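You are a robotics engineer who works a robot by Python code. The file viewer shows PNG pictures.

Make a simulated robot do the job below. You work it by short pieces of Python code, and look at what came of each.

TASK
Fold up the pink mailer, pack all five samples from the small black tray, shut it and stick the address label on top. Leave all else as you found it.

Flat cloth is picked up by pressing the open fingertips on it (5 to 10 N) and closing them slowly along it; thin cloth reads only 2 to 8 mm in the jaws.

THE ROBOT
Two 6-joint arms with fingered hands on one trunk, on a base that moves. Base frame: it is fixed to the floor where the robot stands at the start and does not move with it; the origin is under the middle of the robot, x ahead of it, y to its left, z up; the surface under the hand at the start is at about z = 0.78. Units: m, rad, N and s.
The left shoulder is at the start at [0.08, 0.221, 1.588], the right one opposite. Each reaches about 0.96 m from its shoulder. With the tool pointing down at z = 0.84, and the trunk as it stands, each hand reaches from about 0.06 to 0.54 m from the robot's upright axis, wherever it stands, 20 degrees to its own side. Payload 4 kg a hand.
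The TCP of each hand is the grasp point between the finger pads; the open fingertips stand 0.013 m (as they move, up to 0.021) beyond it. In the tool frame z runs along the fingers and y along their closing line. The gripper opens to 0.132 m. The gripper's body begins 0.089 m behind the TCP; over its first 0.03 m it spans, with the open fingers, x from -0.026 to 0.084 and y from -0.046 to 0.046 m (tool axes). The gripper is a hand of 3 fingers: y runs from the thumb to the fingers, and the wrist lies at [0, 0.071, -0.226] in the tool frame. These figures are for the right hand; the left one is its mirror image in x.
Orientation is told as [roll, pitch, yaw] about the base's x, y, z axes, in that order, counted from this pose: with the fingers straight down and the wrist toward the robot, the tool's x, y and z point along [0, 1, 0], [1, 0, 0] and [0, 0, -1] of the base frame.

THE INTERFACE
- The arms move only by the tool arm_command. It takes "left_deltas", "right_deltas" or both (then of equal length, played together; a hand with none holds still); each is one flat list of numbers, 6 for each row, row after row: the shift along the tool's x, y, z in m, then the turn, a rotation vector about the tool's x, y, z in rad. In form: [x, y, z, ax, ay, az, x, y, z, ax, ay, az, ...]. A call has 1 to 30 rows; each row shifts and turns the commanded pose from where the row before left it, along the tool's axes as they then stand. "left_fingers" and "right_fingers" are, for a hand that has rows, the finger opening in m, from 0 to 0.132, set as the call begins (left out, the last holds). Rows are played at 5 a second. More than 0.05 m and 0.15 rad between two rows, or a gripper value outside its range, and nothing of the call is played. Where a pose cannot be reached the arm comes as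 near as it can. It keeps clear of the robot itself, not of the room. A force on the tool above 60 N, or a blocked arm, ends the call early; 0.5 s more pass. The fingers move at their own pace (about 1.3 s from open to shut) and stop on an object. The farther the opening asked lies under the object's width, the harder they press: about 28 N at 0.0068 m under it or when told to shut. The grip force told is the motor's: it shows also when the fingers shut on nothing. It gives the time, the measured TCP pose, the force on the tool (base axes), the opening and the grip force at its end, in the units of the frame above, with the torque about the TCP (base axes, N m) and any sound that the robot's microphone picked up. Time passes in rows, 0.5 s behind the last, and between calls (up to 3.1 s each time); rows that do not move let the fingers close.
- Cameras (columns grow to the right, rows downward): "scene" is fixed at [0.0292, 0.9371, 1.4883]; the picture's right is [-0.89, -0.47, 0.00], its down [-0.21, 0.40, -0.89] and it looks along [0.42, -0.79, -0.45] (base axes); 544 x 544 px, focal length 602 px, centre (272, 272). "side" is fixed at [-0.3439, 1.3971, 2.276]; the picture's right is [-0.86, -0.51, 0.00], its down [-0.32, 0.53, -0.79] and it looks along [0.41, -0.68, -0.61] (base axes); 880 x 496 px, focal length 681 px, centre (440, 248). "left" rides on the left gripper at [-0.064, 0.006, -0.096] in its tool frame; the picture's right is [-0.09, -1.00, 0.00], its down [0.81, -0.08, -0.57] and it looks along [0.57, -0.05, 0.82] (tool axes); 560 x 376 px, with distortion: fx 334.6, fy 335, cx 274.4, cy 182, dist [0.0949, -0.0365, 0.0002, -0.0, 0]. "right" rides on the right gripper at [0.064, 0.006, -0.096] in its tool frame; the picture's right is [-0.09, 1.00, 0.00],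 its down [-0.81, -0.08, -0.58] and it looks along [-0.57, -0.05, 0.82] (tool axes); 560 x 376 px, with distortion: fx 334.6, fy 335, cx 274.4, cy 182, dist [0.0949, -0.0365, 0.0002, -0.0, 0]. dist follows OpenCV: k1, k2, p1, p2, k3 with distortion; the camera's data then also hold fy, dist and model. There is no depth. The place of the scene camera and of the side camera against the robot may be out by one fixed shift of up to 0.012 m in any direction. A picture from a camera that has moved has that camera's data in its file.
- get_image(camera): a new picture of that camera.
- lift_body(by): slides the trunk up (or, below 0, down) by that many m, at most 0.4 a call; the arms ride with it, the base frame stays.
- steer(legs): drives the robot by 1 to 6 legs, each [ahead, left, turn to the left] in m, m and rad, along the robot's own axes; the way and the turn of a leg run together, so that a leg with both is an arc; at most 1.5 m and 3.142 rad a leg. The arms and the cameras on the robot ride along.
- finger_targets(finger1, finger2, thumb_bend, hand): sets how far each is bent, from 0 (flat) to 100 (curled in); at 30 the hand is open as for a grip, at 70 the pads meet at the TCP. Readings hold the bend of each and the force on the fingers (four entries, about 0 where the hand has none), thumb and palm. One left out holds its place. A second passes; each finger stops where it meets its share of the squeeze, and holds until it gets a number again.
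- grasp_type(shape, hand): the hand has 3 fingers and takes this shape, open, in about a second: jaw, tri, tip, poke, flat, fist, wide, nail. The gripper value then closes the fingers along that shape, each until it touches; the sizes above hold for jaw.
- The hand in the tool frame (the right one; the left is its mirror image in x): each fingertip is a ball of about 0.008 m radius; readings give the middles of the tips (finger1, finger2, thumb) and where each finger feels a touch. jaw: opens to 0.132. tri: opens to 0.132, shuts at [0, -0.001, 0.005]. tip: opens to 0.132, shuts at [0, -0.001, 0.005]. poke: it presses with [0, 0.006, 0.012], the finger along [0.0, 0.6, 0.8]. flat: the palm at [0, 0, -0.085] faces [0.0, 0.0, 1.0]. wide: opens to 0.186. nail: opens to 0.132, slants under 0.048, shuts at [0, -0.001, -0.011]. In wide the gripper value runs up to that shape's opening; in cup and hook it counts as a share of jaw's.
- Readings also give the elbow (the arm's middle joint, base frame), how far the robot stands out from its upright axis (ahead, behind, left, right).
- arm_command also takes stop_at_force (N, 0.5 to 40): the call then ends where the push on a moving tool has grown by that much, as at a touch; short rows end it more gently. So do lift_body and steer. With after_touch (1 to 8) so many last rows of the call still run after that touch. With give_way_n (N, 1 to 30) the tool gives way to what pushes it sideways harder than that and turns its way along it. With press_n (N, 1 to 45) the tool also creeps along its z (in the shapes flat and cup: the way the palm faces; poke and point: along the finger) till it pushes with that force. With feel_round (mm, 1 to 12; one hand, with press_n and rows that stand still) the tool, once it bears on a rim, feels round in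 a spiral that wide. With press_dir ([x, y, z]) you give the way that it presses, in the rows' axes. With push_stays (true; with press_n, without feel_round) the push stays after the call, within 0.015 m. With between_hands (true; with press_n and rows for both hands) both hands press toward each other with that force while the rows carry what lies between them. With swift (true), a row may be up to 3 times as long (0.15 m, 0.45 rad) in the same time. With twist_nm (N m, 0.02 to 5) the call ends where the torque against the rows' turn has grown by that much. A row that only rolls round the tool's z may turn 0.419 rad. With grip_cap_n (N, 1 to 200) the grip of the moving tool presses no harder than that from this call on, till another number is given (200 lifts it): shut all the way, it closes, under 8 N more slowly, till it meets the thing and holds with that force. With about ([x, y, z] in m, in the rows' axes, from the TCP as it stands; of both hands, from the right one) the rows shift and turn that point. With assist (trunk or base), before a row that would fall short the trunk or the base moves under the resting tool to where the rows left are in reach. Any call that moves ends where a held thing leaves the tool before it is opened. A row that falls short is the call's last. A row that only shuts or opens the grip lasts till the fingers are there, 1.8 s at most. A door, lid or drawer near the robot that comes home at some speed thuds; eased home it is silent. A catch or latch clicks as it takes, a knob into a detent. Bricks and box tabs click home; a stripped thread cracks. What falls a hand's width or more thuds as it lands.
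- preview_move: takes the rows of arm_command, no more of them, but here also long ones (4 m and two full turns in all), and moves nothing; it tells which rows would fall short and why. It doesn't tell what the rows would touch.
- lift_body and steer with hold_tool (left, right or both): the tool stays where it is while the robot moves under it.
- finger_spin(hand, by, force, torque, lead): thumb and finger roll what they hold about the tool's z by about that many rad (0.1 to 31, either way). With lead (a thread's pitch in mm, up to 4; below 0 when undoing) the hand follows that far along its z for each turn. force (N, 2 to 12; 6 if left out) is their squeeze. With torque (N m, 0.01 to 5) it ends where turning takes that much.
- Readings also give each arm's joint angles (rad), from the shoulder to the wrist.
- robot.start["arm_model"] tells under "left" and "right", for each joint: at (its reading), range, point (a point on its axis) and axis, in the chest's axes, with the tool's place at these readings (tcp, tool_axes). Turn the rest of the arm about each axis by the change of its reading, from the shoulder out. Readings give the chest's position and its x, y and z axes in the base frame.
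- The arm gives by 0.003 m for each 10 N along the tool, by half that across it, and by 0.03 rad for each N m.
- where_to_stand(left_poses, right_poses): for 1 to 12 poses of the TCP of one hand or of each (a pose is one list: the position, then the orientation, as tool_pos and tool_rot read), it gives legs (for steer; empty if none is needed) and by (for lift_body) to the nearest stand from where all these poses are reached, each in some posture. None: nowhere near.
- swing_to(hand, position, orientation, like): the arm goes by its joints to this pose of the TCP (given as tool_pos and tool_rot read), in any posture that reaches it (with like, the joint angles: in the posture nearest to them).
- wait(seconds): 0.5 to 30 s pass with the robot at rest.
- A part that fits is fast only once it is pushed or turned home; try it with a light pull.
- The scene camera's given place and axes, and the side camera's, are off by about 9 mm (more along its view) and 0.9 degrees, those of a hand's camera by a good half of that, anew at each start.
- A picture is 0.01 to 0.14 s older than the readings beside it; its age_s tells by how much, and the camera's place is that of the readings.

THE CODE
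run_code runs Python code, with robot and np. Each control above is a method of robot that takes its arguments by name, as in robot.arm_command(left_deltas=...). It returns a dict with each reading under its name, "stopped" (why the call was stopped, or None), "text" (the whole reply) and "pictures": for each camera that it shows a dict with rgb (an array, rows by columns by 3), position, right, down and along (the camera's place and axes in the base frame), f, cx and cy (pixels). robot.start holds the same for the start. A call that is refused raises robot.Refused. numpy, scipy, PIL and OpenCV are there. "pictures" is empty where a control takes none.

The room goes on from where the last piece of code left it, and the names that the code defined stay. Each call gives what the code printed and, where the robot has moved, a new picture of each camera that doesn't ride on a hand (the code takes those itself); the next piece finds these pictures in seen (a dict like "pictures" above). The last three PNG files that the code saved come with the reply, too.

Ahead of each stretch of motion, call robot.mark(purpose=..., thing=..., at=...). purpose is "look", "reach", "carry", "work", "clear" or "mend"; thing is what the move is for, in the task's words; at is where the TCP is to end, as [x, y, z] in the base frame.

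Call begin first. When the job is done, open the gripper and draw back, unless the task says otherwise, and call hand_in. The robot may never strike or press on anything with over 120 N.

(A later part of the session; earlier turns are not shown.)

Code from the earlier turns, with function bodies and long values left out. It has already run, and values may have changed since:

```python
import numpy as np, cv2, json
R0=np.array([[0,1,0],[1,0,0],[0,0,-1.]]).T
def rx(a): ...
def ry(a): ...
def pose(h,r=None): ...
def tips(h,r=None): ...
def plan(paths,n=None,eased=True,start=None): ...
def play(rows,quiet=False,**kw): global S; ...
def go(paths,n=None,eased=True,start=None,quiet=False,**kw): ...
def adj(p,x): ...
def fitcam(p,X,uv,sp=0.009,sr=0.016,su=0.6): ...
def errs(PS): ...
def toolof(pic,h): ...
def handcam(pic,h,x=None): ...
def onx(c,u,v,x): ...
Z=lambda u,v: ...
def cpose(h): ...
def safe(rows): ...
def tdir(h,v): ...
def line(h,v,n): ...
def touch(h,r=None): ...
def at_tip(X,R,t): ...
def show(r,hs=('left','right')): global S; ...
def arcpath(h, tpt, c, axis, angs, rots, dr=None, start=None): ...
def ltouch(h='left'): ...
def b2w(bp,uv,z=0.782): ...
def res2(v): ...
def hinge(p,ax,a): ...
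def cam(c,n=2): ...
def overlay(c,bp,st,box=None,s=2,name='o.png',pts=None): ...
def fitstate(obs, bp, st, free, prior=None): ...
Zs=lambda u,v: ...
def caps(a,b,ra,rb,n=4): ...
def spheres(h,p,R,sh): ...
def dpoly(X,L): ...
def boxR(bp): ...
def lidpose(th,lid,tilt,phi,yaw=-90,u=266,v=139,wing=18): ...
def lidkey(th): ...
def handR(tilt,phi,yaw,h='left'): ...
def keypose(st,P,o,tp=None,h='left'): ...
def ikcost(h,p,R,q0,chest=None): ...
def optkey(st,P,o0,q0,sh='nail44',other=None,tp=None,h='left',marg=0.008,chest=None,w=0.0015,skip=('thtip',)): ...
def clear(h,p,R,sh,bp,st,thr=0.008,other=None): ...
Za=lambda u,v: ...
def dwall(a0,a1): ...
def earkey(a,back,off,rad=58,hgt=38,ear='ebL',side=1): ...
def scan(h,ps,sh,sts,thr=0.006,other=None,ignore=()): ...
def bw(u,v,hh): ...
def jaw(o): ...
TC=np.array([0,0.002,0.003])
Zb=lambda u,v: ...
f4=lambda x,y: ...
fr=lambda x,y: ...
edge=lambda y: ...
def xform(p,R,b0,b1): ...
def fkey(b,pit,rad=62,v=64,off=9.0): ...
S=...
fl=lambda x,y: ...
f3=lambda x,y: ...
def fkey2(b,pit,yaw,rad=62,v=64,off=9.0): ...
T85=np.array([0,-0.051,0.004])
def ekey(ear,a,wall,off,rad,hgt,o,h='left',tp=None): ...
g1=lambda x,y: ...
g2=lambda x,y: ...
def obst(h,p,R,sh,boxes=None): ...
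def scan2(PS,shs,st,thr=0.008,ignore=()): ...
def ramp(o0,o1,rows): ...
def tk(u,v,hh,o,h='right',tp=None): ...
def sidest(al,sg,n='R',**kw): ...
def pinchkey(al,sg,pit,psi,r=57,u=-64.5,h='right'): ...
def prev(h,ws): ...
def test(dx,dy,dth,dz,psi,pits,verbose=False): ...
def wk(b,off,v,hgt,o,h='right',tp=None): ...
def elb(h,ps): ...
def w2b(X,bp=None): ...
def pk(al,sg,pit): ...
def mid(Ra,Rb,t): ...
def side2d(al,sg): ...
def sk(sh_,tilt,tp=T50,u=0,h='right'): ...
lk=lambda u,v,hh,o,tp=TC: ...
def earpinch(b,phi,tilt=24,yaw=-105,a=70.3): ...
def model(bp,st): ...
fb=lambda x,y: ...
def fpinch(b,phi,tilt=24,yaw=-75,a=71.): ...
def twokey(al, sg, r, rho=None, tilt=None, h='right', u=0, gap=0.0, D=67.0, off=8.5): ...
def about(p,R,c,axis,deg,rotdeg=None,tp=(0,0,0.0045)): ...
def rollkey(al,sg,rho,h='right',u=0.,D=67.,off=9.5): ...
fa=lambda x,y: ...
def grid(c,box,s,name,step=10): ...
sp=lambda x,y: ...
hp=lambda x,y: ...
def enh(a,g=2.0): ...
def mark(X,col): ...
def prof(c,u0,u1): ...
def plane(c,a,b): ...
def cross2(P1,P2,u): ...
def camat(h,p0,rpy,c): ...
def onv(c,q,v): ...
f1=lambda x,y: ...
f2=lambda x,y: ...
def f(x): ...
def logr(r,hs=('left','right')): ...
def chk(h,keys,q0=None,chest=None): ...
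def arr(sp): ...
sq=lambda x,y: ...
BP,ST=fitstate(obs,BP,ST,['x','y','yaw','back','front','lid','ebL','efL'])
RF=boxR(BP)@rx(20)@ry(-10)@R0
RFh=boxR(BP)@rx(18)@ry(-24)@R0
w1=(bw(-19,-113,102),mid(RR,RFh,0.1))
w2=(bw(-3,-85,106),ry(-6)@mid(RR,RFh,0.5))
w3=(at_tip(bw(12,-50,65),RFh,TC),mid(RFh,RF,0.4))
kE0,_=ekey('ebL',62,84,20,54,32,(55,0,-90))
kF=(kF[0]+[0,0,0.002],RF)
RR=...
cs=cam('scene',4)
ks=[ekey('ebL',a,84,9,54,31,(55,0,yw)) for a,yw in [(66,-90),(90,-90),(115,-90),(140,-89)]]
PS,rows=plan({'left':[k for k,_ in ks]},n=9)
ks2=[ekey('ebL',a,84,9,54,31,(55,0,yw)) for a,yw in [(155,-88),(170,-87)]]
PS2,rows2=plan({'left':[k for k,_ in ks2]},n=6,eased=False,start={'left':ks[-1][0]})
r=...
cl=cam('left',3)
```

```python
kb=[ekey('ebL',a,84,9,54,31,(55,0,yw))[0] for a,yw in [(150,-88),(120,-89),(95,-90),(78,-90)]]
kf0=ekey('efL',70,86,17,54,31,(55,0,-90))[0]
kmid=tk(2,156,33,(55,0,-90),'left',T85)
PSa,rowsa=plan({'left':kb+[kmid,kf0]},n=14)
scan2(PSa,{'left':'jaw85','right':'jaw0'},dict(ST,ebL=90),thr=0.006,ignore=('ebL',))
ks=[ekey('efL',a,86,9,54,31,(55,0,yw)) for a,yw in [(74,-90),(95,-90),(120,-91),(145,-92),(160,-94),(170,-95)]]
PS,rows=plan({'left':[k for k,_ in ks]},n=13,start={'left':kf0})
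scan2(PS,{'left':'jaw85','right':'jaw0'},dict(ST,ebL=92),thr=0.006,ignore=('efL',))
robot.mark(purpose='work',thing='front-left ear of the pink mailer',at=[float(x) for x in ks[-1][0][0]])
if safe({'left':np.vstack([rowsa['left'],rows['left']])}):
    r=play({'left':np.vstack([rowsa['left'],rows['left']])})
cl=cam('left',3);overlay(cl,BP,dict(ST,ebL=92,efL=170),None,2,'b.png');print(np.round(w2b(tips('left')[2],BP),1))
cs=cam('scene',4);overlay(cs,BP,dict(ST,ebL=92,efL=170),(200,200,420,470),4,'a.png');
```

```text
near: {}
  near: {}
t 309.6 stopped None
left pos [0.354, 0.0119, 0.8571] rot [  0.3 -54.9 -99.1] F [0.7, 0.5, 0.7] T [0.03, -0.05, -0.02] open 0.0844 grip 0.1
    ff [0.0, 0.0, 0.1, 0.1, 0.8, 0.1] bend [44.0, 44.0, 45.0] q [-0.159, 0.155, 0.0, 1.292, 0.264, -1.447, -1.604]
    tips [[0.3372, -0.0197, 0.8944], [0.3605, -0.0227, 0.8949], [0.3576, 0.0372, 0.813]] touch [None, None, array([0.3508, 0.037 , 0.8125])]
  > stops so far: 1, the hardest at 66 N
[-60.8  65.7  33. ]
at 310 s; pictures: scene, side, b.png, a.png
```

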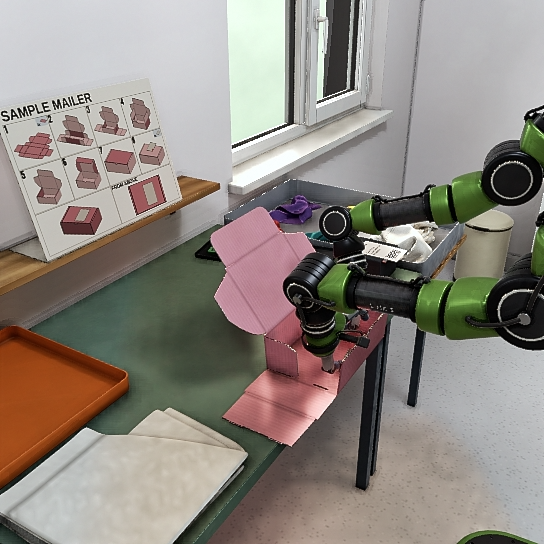

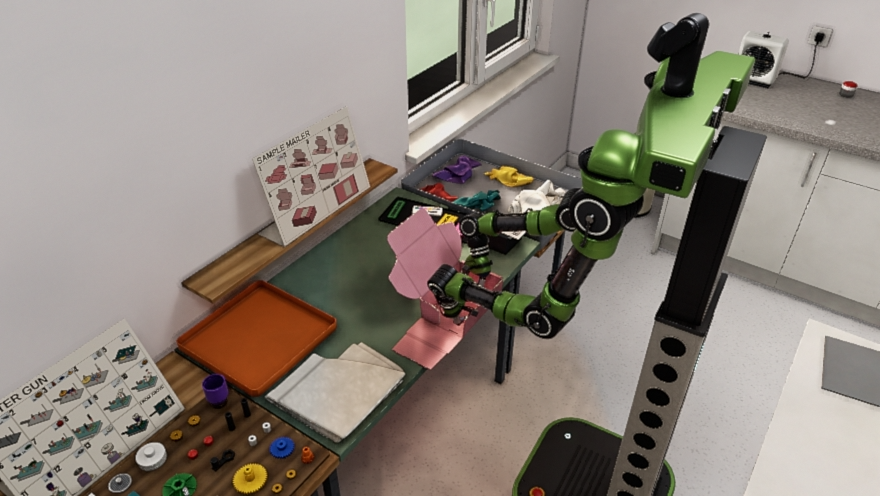

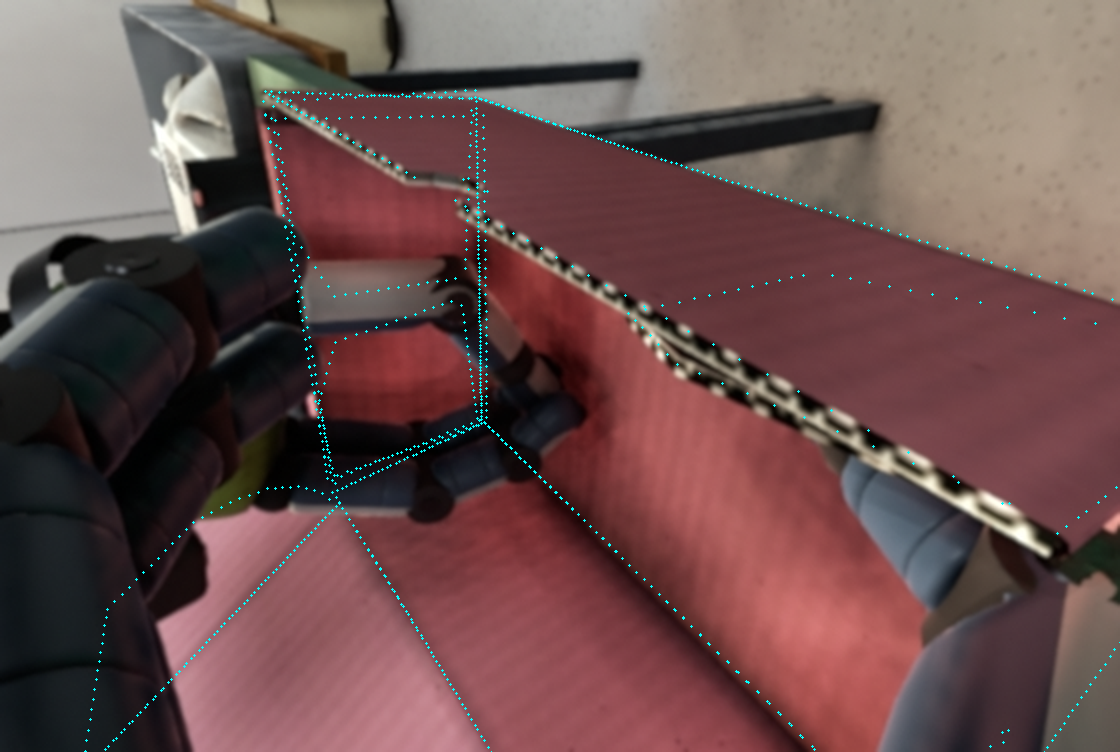

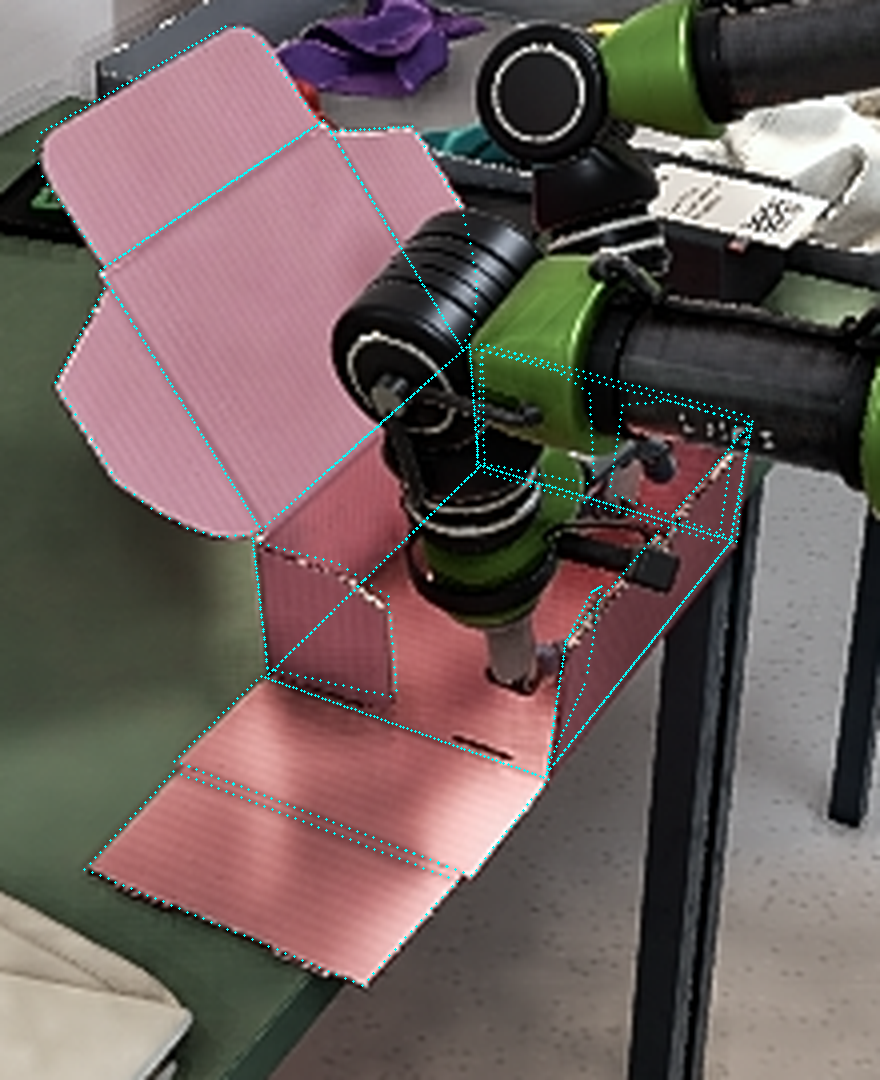

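```python
ST.update(ebL=89,efL=90)
def tabd(h,p,R,sh,flat=('outL','spL','inL'),st=None):
    sp=spheres(h,p,R,sh);out={}
    polys,_=model(BP,st or ST)
    for k,L in sp.items():
        for c,r in L:
            dx=max(0,edge(c[1])-c[0]);dz=max(0,c[2]-0.78,0.745-c[2]);d=(np.hypot(dx,dz)-r)*1000
            if d<out.get('table',(99,))[0]: out['table']=(round(d,1),k)
            for f in flat:
                P=polys[f];dd=cv2.pointPolygonTest((P[:,:2]*1000).astype(np.float32),(float(c[0]*1000),float(c[1]*1000)),True)
                d=np.hypot(min(0,dd),(c[2]-0.7815)*1000)-r*1000-1.5
                if d<out.get('panel',(99,))[0]: out['panel']=(round(d,1),k)
    return out
kb=[ekey('efL',a,86,9,54,31,(55,0,yw))[0] for a,yw in [(150,-93),(120,-91),(95,-90),(76,-90)]]
kP,_=pinchkey(0,0,65,15,55,-62,'left')
eu=boxR(BP)[:,0]
kPre=(kP[0]-0.032*eu+[0,0,0.002],kP[1])
wa=(bw(-45,175,95),mid(kb[-1][1],kP[1],0.25));wb=(bw(-100,235,62),mid(kb[-1][1],kP[1],0.7))
PS,rows=plan({'left':kb+[wa,wb,kPre,kP]},n=20)
n=len(rows['left']);print(n)
sh=lambda i:jaw(0.085) if i<8 else jaw(max(0.04,0.085-0.02*(i-8)))
for i,(p,R) in enumerate(PS['left']):
    print(i,np.round(w2b(p,BP)),tabd('left',p,R,sh(i)),[c for c in clear('left',p,R,sh(i),BP,ST,thr=0.006) if c[1] not in('table',) and i>6])
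print(safe(rows))
```

```text
20
0 [-63.  40.  77.] {'table': (np.float64(30.6), 'thtip'), 'panel': (np.float64(45.1), 'th')} []
1 [-54.  43.  78.] {'table': (np.float64(29.5), 'thtip'), 'panel': (np.float64(44.3), 'th')} []
2 [-41.  52.  79.] {'table': (np.float64(30.3), 'thtip'), 'panel': (np.float64(41.3), 'th')} []
3 [-28.  72.  80.] {'table': (np.float64(31.1), 'thtip'), 'panel': (np.float64(33.9), 'thtip')} []
4 [-27. 104.  80.] {'table': (np.float64(31.2), 'thtip'), 'panel': (np.float64(28.2), 'thtip')} []
5 [-33. 130.  82.] {'table': (np.float64(32.9), 'thtip'), 'panel': (np.float64(29.9), 'thtip')} []
6 [-38. 150.  88.] {'table': (np.float64(39.0), 'thtip'), 'panel': (np.float64(36.0), 'thtip')} []
7 [-42. 167.  94.] {'table': (np.float64(44.6), 'thtip'), 'panel': (np.float64(41.6), 'thtip')} []
8 [-48. 181.  95.] {'table': (np.float64(45.6), 'thtip'), 'panel': (np.float64(42.1), 'thtip')} []
9 [-58. 193.  92.] {'table': (np.float64(54.9), 'thtip'), 'panel': (np.float64(49.6), 'thtip')} []
10 [-70. 204.  88.] {'table': (np.float64(63.6), 'thtip'), 'panel': (np.float64(55.2), 'thtip')} []
11 [-82. 214.  82.] {'table': (np.float64(65.9), 'thtip'), 'panel': (np.float64(52.8), 'thtip')} []
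12 [-92. 223.  74.] {'table': (np.float64(66.6), 'thtip'), 'panel': (np.float64(49.2), 'thtip')} []
13 [-99. 231.  66.] {'table': (np.float64(66.0), 'thtip'), 'panel': (np.float64(45.7), 'thtip')} []
14 [-100.  239.   56.] {'table': (np.float64(61.7), 'thtip'), 'panel': (np.float64(39.4), 'thtip')} []
15 [-100.  248.   40.] {'table': (np.float64(55.0), 'thtip'), 'panel': (np.float64(29.9), 'thtip')} []
16 [-100.  255.   21.] {'table': (np.float64(46.4), 'f2tip'), 'panel': (np.float64(25.3), 'thtip')} []
17 [-99. 260.   8.] {'table': (np.float64(36.8), 'f2tip'), 'panel': (np.float64(19.5), 'f2tip')} []
18 [-95. 261.   4.] {'table': (np.float64(31.6), 'f2tip'), 'panel': (np.float64(14.6), 'f2tip')} []
19 [-77. 261.   3.] {'table': (np.float64(18.8), 'f2tip'), 'panel': (np.float64(12.5), 'f2tip')} []
20 [-66. 261.   3.] {'table': (np.float64(15.3), 'f2tip'), 'panel': (np.float64(9.0), 'thtip')} []
True
at 310 s; pictures: scene, side
```

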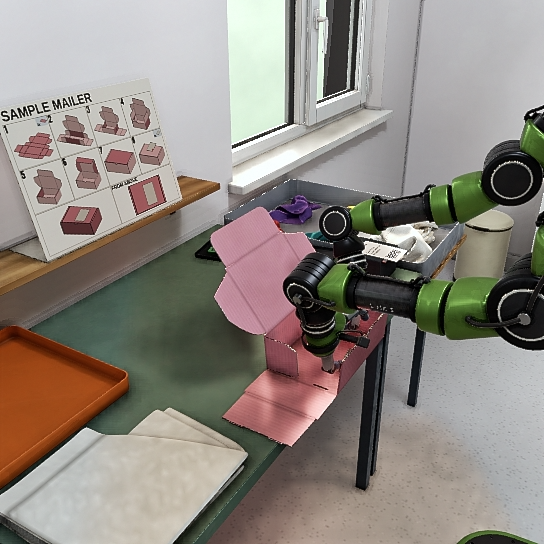

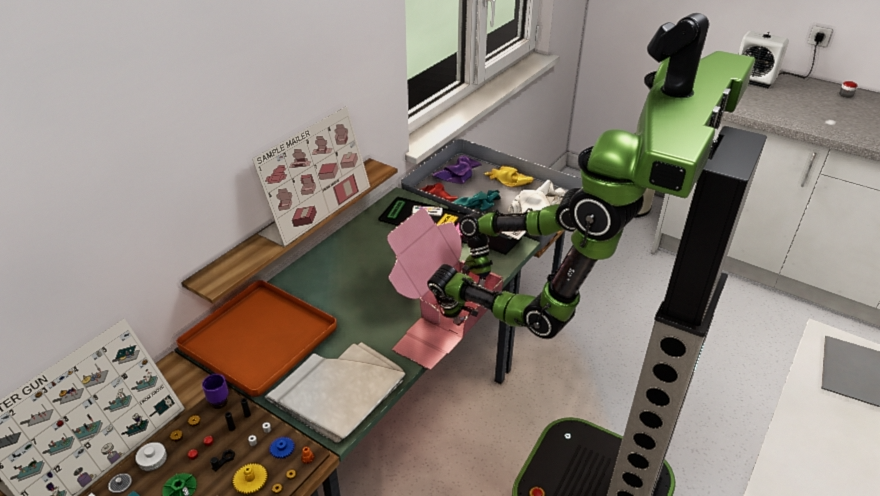

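```python
robot.mark(purpose='reach',thing='left side panel of the pink mailer',at=[float(x) for x in kP[0]])
r=play({'left':rows['left'][:7]},quiet=True)
if not r['stopped']: r=play({'left':rows['left'][7:]},left_fingers=0.04)
show(S,('right',))
cl=cam('left',3);overlay(cl,BP,ST,None,2,'b.png');print([np.round(w2b(t,BP),1).tolist() for t in tips('left')])
cs=cam('scene',4);overlay(cs,BP,ST,(200,250,420,500),4,'a.png');
```

```text
t 314.7 stopped None
left pos [0.3621, 0.232, 0.7836] rot [  0.2 -64.9 -18.2] F [1.3, -0.2, 0.2] T [0.0, 0.03, -0.02] open 0.0397 grip 0.1
    ff [0.0, 0.0, 0.0, 0.0, 0.1, 0.1] bend [58.0, 58.0, 58.0] q [0.255, -0.215, 0.0, 1.374, 0.321, -0.812, -0.756]
    tips [[0.3735, 0.2153, 0.8069], [0.3807, 0.2389, 0.8061], [0.3541, 0.2353, 0.7563]] touch None
  > stops so far: 1, the hardest at 66 N
t 314.7 stopped None
right pos [0.4256, -0.0737, 0.7975] rot [ 19.8 -10.   -7. ] F [3.6, -0.5, 20.2] T [-0.22, 0.05, 0.03] open 0.0 grip 28.2
    ff [0.0, 30.8, 0.1, 0.1, 0.0, 0.0] bend [74.0, 76.0, 76.0] q [-0.129, 0.422, 0.0, 0.826, 0.394, -1.714, 0.065]
    tips [[0.4259, -0.0605, 0.7988], [0.4213, -0.0844, 0.7934], [0.4258, -0.0745, 0.7977]] touch [None, array([ 0.4212, -0.0843,  0.7889]), None]
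  > stops so far: 1, the hardest at 66 N
[[-55.4, 244.4, 26.9], [-49.7, 268.3, 26.1], [-76.0, 263.1, -23.7]]
at 315 s; pictures: scene, side, b.png, a.png
```

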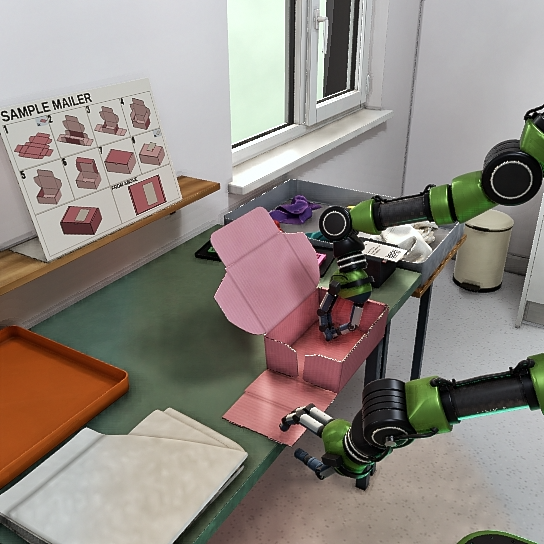

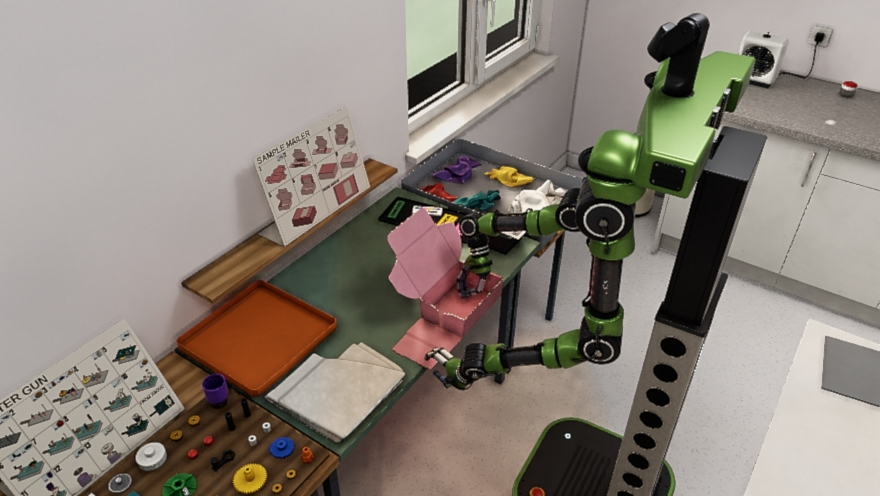

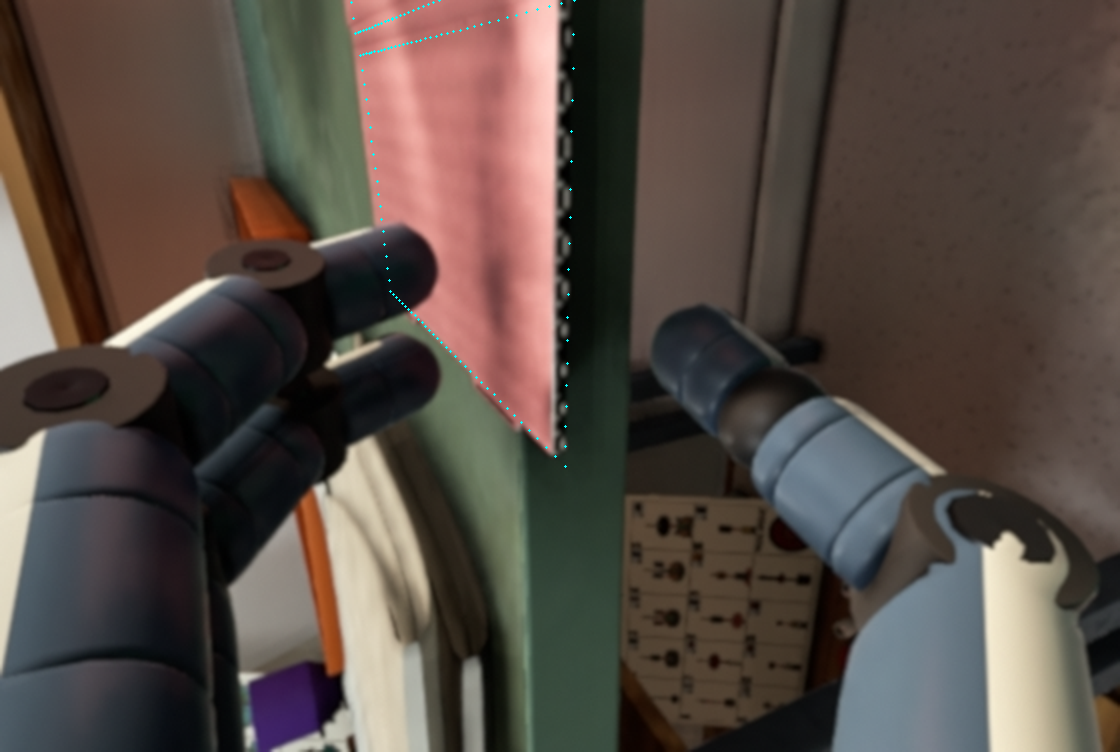

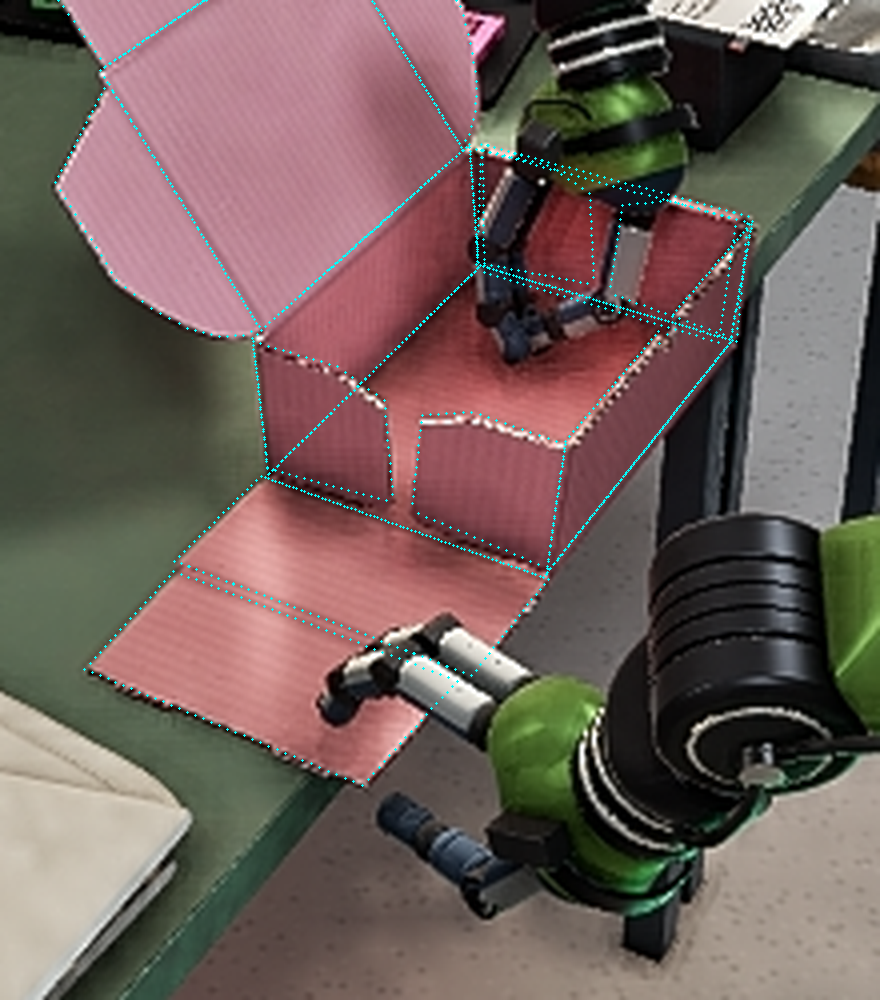

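```python
kP2,_=pinchkey(0,0,65,15,55,-60.5,'left')
seq=[((4,10),68),((6,26),72),((7,44),76),((7,68),83),((8,96),90)]
ks=[pinchkey(a,s_,pit,15,55,-61,'left') for (a,s_),pit in seq]
seq2=[((28,84),91),((55,60),93),((86,30),95)]
ks2=[pinchkey(a,s_,pit,15,55,-61,'left') for (a,s_),pit in seq2]
print(prev('left',[kP2]+[k for k,_ in ks+ks2])[:300])
oth=spheres('right',*pose('right'),'jaw0')
for k,st in ks+ks2: print([c for c in clear('left',*k,'jaw0',BP,st,thr=0.006,other=oth) if c[1] not in('table','inL')],tabd('left',*k,'jaw0')['table'])
robot.mark(purpose='work',thing='left side wall of the pink mailer',at=[float(x) for x in ks[-1][0][0]])
PS,rows=plan({'left':[kP2]},n=2);rows['left']=np.vstack([rows['left'],np.zeros((2,6))])
r=play(rows,left_fingers=0.0,grip_cap_n=28);show(S,('right',))
print([np.round(w2b(t,BP),1).tolist() for t in tips('left')])
cl=cam('left',3);overlay(cl,BP,ST,None,2,'b.png');
```

```text
every row is in reach
left fingertips at the last pose, as now bent (base frame): [[0.353, 0.051, 0.893], [0.359, 0.041, 0.915], [0.363, 0.097, 0.928]]
[] (np.float64(18.5), 'f1tip')
[] (np.float64(32.4), 'f1tip')
[] (np.float64(44.2), 'f1tip')
[] (np.float64(52.3), 'f1tip')
[] (np.float64(53.8), 'f1tip')
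[] (np.float64(77.7), 'f1')
Traceback (most recent call last):
  File "code183", line 8, in <module>
    for k,st in ks+ks2: print([c for c in clear('left',*k,'jaw0',BP,st,thr=0.006,other=oth) if c[1] not in('table','inL')],tabd('left',*k,'jaw0')['table'])
                                                                                                                           ~~~~~~~~~~~~~~~~~~~~~~^^^^^^^^^
KeyError: 'table'
at 315 s; pictures: scene, side
```

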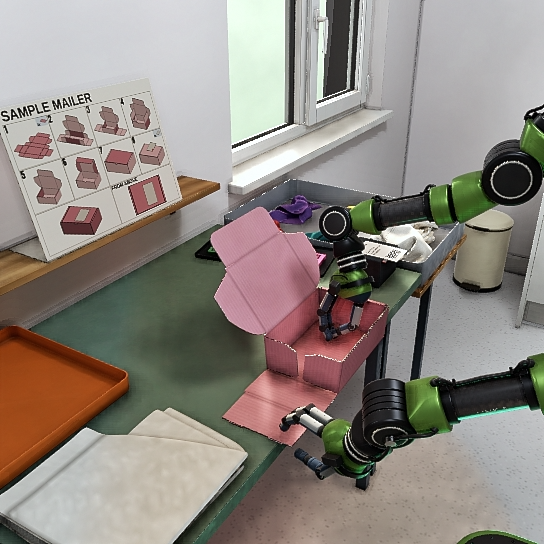

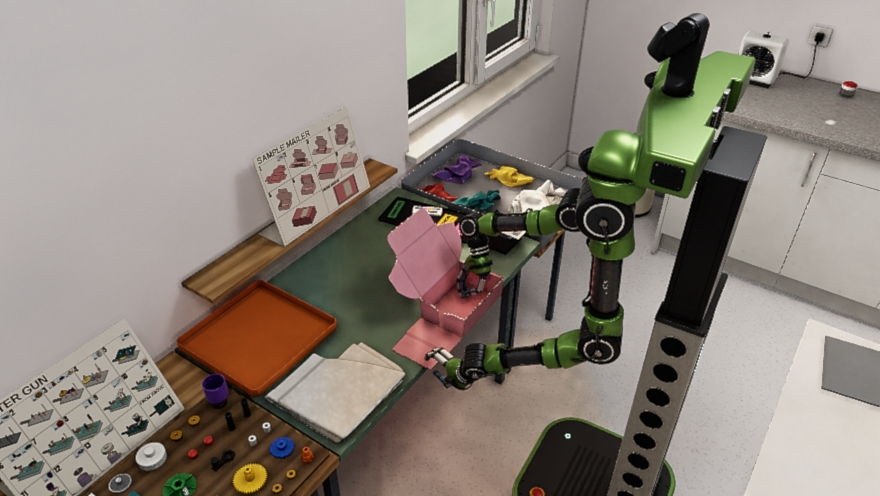

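```python
for k,st in ks2: print([c for c in clear('left',*k,'jaw0',BP,st,thr=0.006,other=oth) if c[1] not in('table','inL')])
robot.mark(purpose='work',thing='left side wall of the pink mailer',at=[float(x) for x in ks[-1][0][0]])
PS,rows=plan({'left':[kP2]},n=2);rows['left']=np.vstack([rows['left'],np.zeros((2,6))])
r=play(rows,left_fingers=0.0,grip_cap_n=28);show(S,('right',))
print([np.round(w2b(t,BP),1).tolist() for t in tips('left')])
cl=cam('left',3);overlay(cl,BP,ST,None,2,'b.png');
```

```text
[]
[]
[]
t 316.2 stopped None
left pos [0.367, 0.2302, 0.7833] rot [  0.  -64.9 -18.6] F [-0.8, -0.7, 0.9] T [0.0, -0.01, -0.03] open 0.0032 grip 0.1
    ff [0.6, 0.8, 0.0, 0.0, 0.4, 0.0] bend [68.0, 68.0, 69.0] q [0.253, -0.204, 0.0, 1.363, 0.325, -0.815, -0.766]
    tips [[0.372, 0.2159, 0.7906], [0.3805, 0.2385, 0.7905], [0.3659, 0.2309, 0.7717]] touch [array([0.3727, 0.2156, 0.7829]), array([0.3799, 0.2395, 0.7831]), array([0.3663, 0.2305, 0.7807])]
  > stops so far: 1, the hardest at 66 N
t 316.2 stopped None
right pos [0.4255, -0.0737, 0.7975] rot [ 19.8 -10.   -7. ] F [4.3, 0.7, 19.3] T [-0.24, 0.07, 0.05] open 0.0 grip 27.8
    ff [0.1, 30.8, 0.1, 0.0, 0.0, 0.0] bend [74.0, 76.0, 76.0] q [-0.129, 0.422, 0.0, 0.826, 0.394, -1.714, 0.065]
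    tips [[0.4258, -0.0605, 0.7988], [0.4212, -0.0844, 0.7934], [0.4257, -0.0745, 0.7977]] touch [None, array([ 0.4218, -0.0837,  0.788 ]), None]
  > stops so far: 1, the hardest at 66 N
[[-57.0, 244.8, 10.6], [-49.9, 268.0, 10.5], [-63.9, 259.5, -8.3]]
at 316 s; pictures: scene, side, b.png
```

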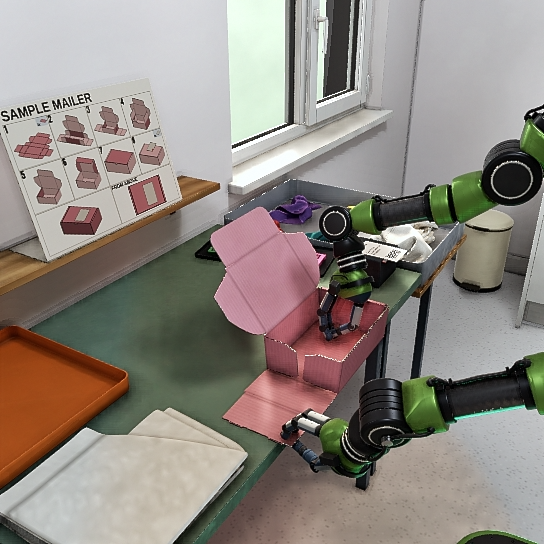

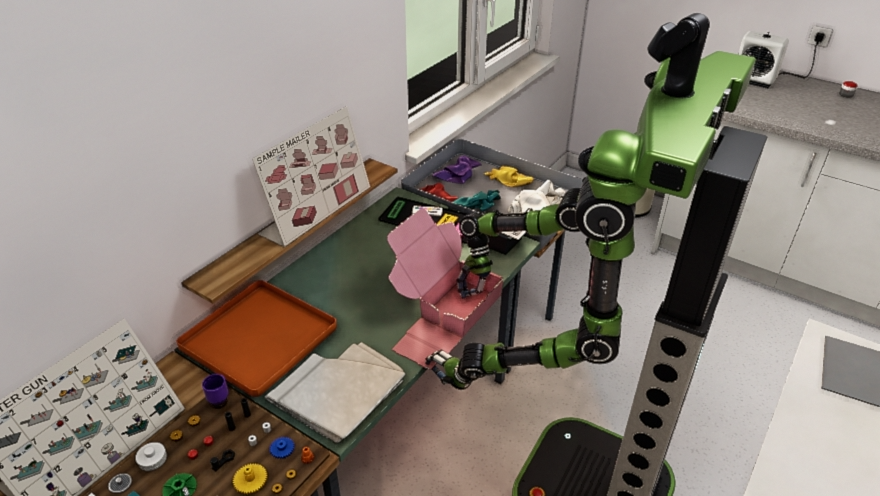

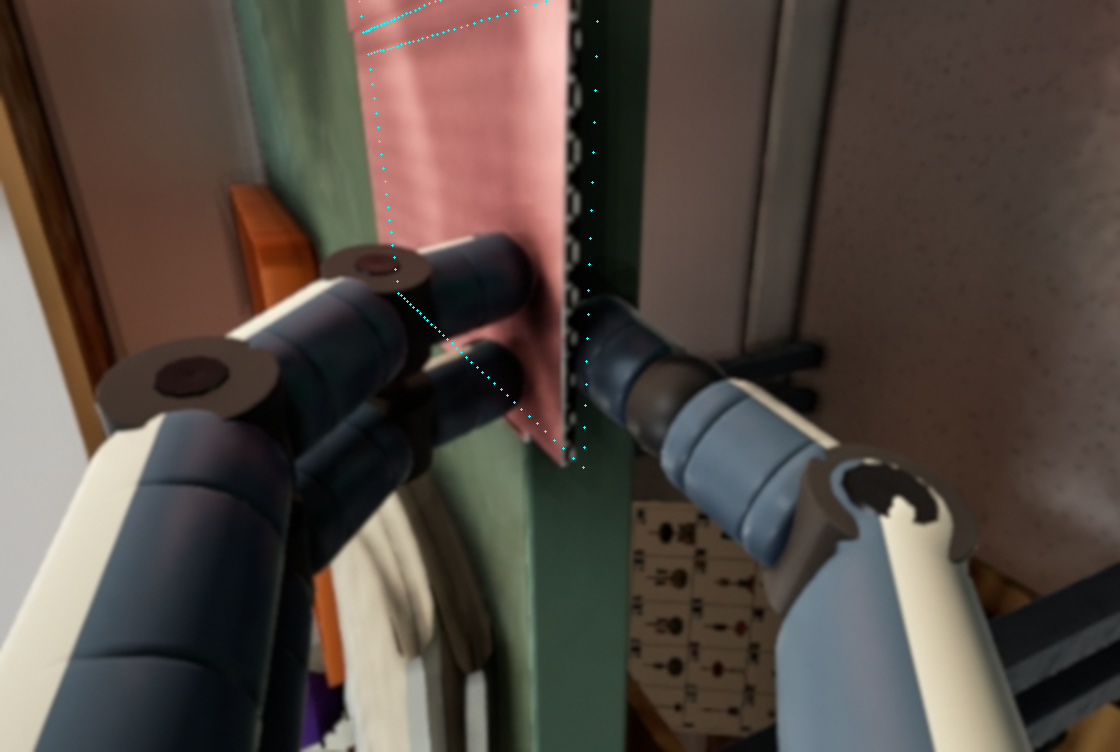

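```python
r=play({'left':np.zeros((1,6))},left_fingers=0.0,grip_cap_n=28,quiet=True);print(r['left_grip_force'],r['left_opening'],r['left_finger forces'],r['left_contact_force'])
if r['left_grip_force']>15:
    PS,rows=plan({'left':[k for k,_ in ks]},n=16)
    if safe(rows): r=play(rows);show(S,('right',))
cl=cam('left',3);overlay(cl,BP,ks[-1][1],None,2,'b.png')
cs=cam('scene',4);overlay(cs,BP,ks[-1][1],(200,250,420,500),4,'a.png');
```

```text
28.1 0.002 [12.0, 14.8, 0.1, 0.1, 26.6, 0.0] [1.0, -2.4, -0.7]
t 320.6 stopped None
left pos [0.3609, 0.1621, 0.853] rot [ 74.7  13.6 -93.6] F [-0.7, 0.8, 0.8] T [-0.05, -0.01, -0.02] open 0.0015 grip 27.8
    ff [13.2, 11.4, 0.1, 0.0, 25.7, 0.0] bend [70.0, 71.0, 74.0] q [-0.6, -0.195, 0.0, 1.178, -1.703, -1.297, 0.246]
    tips [[0.3617, 0.1574, 0.8383], [0.3685, 0.1522, 0.8623], [0.3628, 0.1686, 0.8538]] touch [array([0.3631, 0.1623, 0.84  ]), array([0.3687, 0.1583, 0.8617]), array([0.363 , 0.1636, 0.8525])]
  > stops so far: 1, the hardest at 66 N
t 320.6 stopped None
right pos [0.4253, -0.0744, 0.7964] rot [ 19.9 -10.   -7. ] F [3.3, 0.6, 18.9] T [-0.22, 0.09, 0.02] open 0.0 grip 27.9
    ff [0.0, 30.9, 0.0, 0.0, 0.0, 0.1] bend [74.0, 76.0, 76.0] q [-0.129, 0.424, 0.0, 0.822, 0.394, -1.714, 0.065]
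    tips [[0.4256, -0.0612, 0.7978], [0.421, -0.0851, 0.7923], [0.4255, -0.0752, 0.7966]] touch [None, array([ 0.4215, -0.0849,  0.7882]), None]
  > stops so far: 1, the hardest at 66 N
at 321 s; pictures: scene, side, b.png, a.png
```

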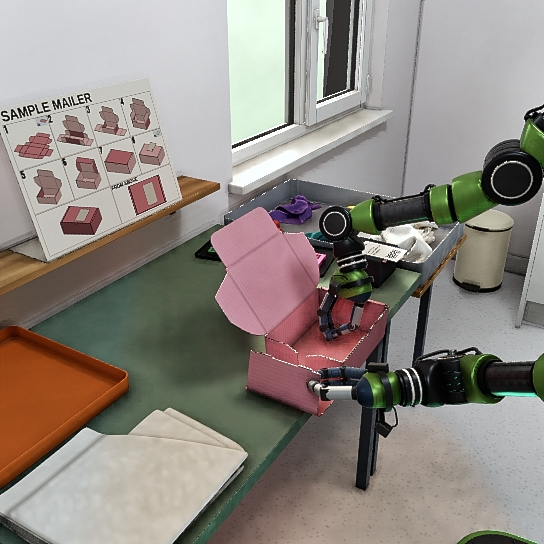

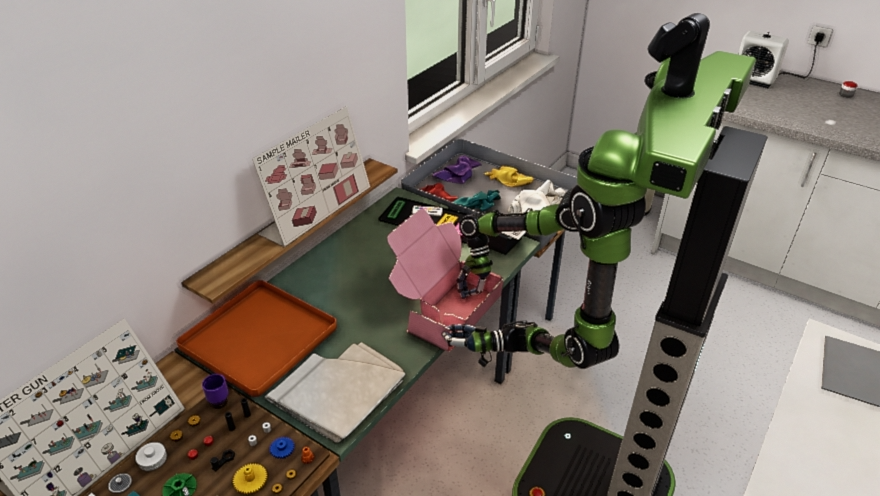

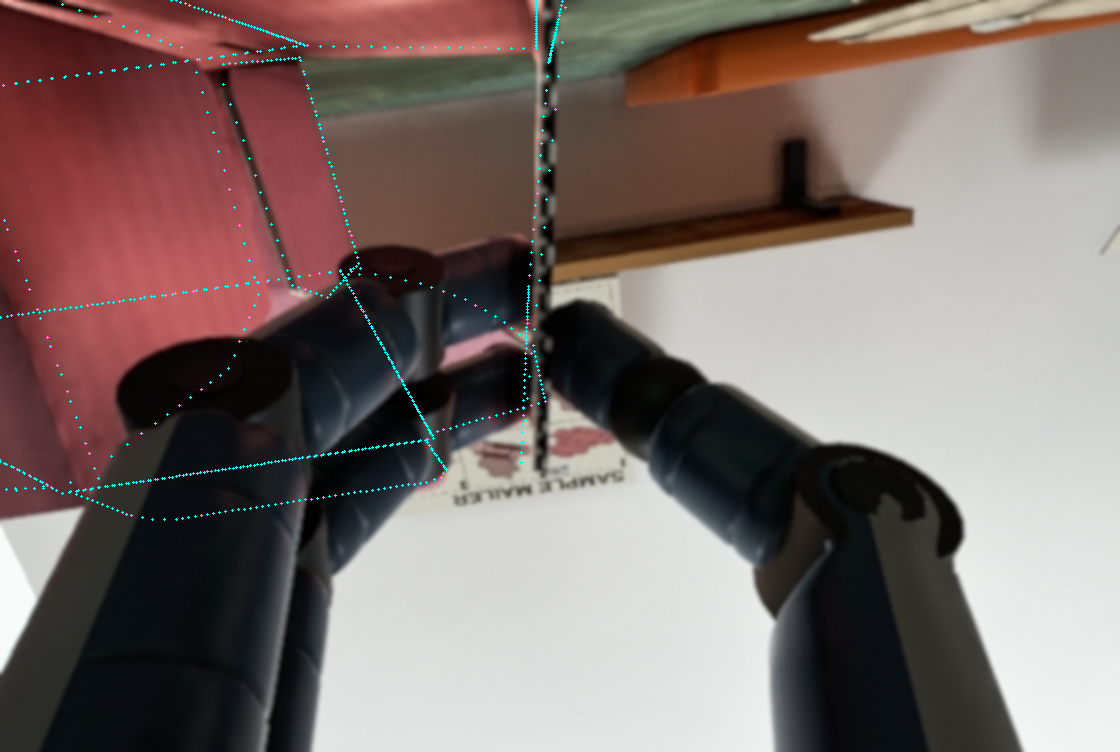

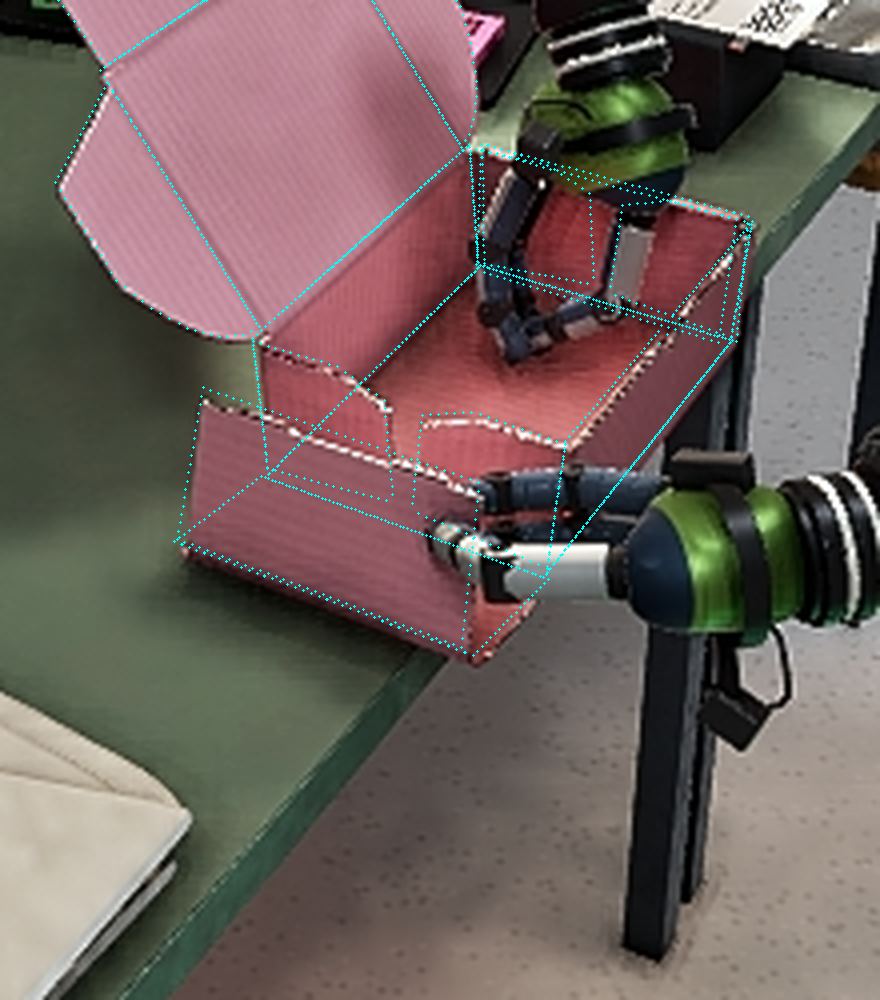

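```python
PS,rows=plan({'left':[k for k,_ in ks2]},n=9)
robot.mark(purpose='work',thing='left side wall of the pink mailer',at=[float(x) for x in ks2[-1][0][0]])
if safe(rows): r=play(rows)
cs=cam('scene',3);overlay(cs,BP,ks2[-1][1],(200,250,420,500),4,'c.png')
F=np.linalg.norm(r['left_contact_force'])
if not r['stopped'] and F<8:
    ks3=[pinchkey(a,s_,pit,15,55,-61,'left') for (a,s_),pit in [((66,36),94),((46,41),92)]]
    PS,rows=plan({'left':[k for k,_ in ks3]},n=6)
    if safe(rows): r=play(rows)
    cs=cam('scene',4);overlay(cs,BP,ks3[-1][1],(200,250,420,500),4,'a.png');
```

```text
t 322.8 stopped None
left pos [0.3549, 0.0692, 0.9149] rot [ 72.7  25.1 -98.6] F [1.1, 1.2, -1.1] T [0.07, 0.02, -0.05] open 0.0013 grip 28.0
    ff [11.3, 14.2, 0.1, 0.0, 26.1, 0.0] bend [71.0, 70.0, 74.0] q [-0.871, -0.168, 0.0, 1.34, -1.672, -1.499, -0.117]
    tips [[0.355, 0.0678, 0.9004], [0.3617, 0.0574, 0.9204], [0.3572, 0.0753, 0.9169]] touch [array([0.3555, 0.0715, 0.904 ]), array([0.3609, 0.0609, 0.924 ]), array([0.3585, 0.0702, 0.9146])]
  > stops so far: 1, the hardest at 66 N
t 324.6 stopped None
left pos [0.36, 0.1497, 0.899] rot [ 75.1  -3.7 -95.3] F [-0.6, -0.3, -1.2] T [-0.03, -0.02, -0.04] open 0.0013 grip 27.8
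    ff [13.6, 12.3, 0.0, 0.1, 25.3, 0.1] bend [70.0, 70.0, 73.0] q [-0.562, -0.328, 0.0, 1.527, -1.478, -1.114, 0.182]
    tips [[0.3611, 0.1409, 0.887], [0.368, 0.1422, 0.9099], [0.362, 0.1561, 0.8978]] touch [array([0.3607, 0.1474, 0.8871]), array([0.3675, 0.1475, 0.9086]), array([0.3624, 0.1499, 0.8983])]
  > stops so far: 1, the hardest at 66 N
at 325 s; pictures: scene, side, c.png, a.png
```

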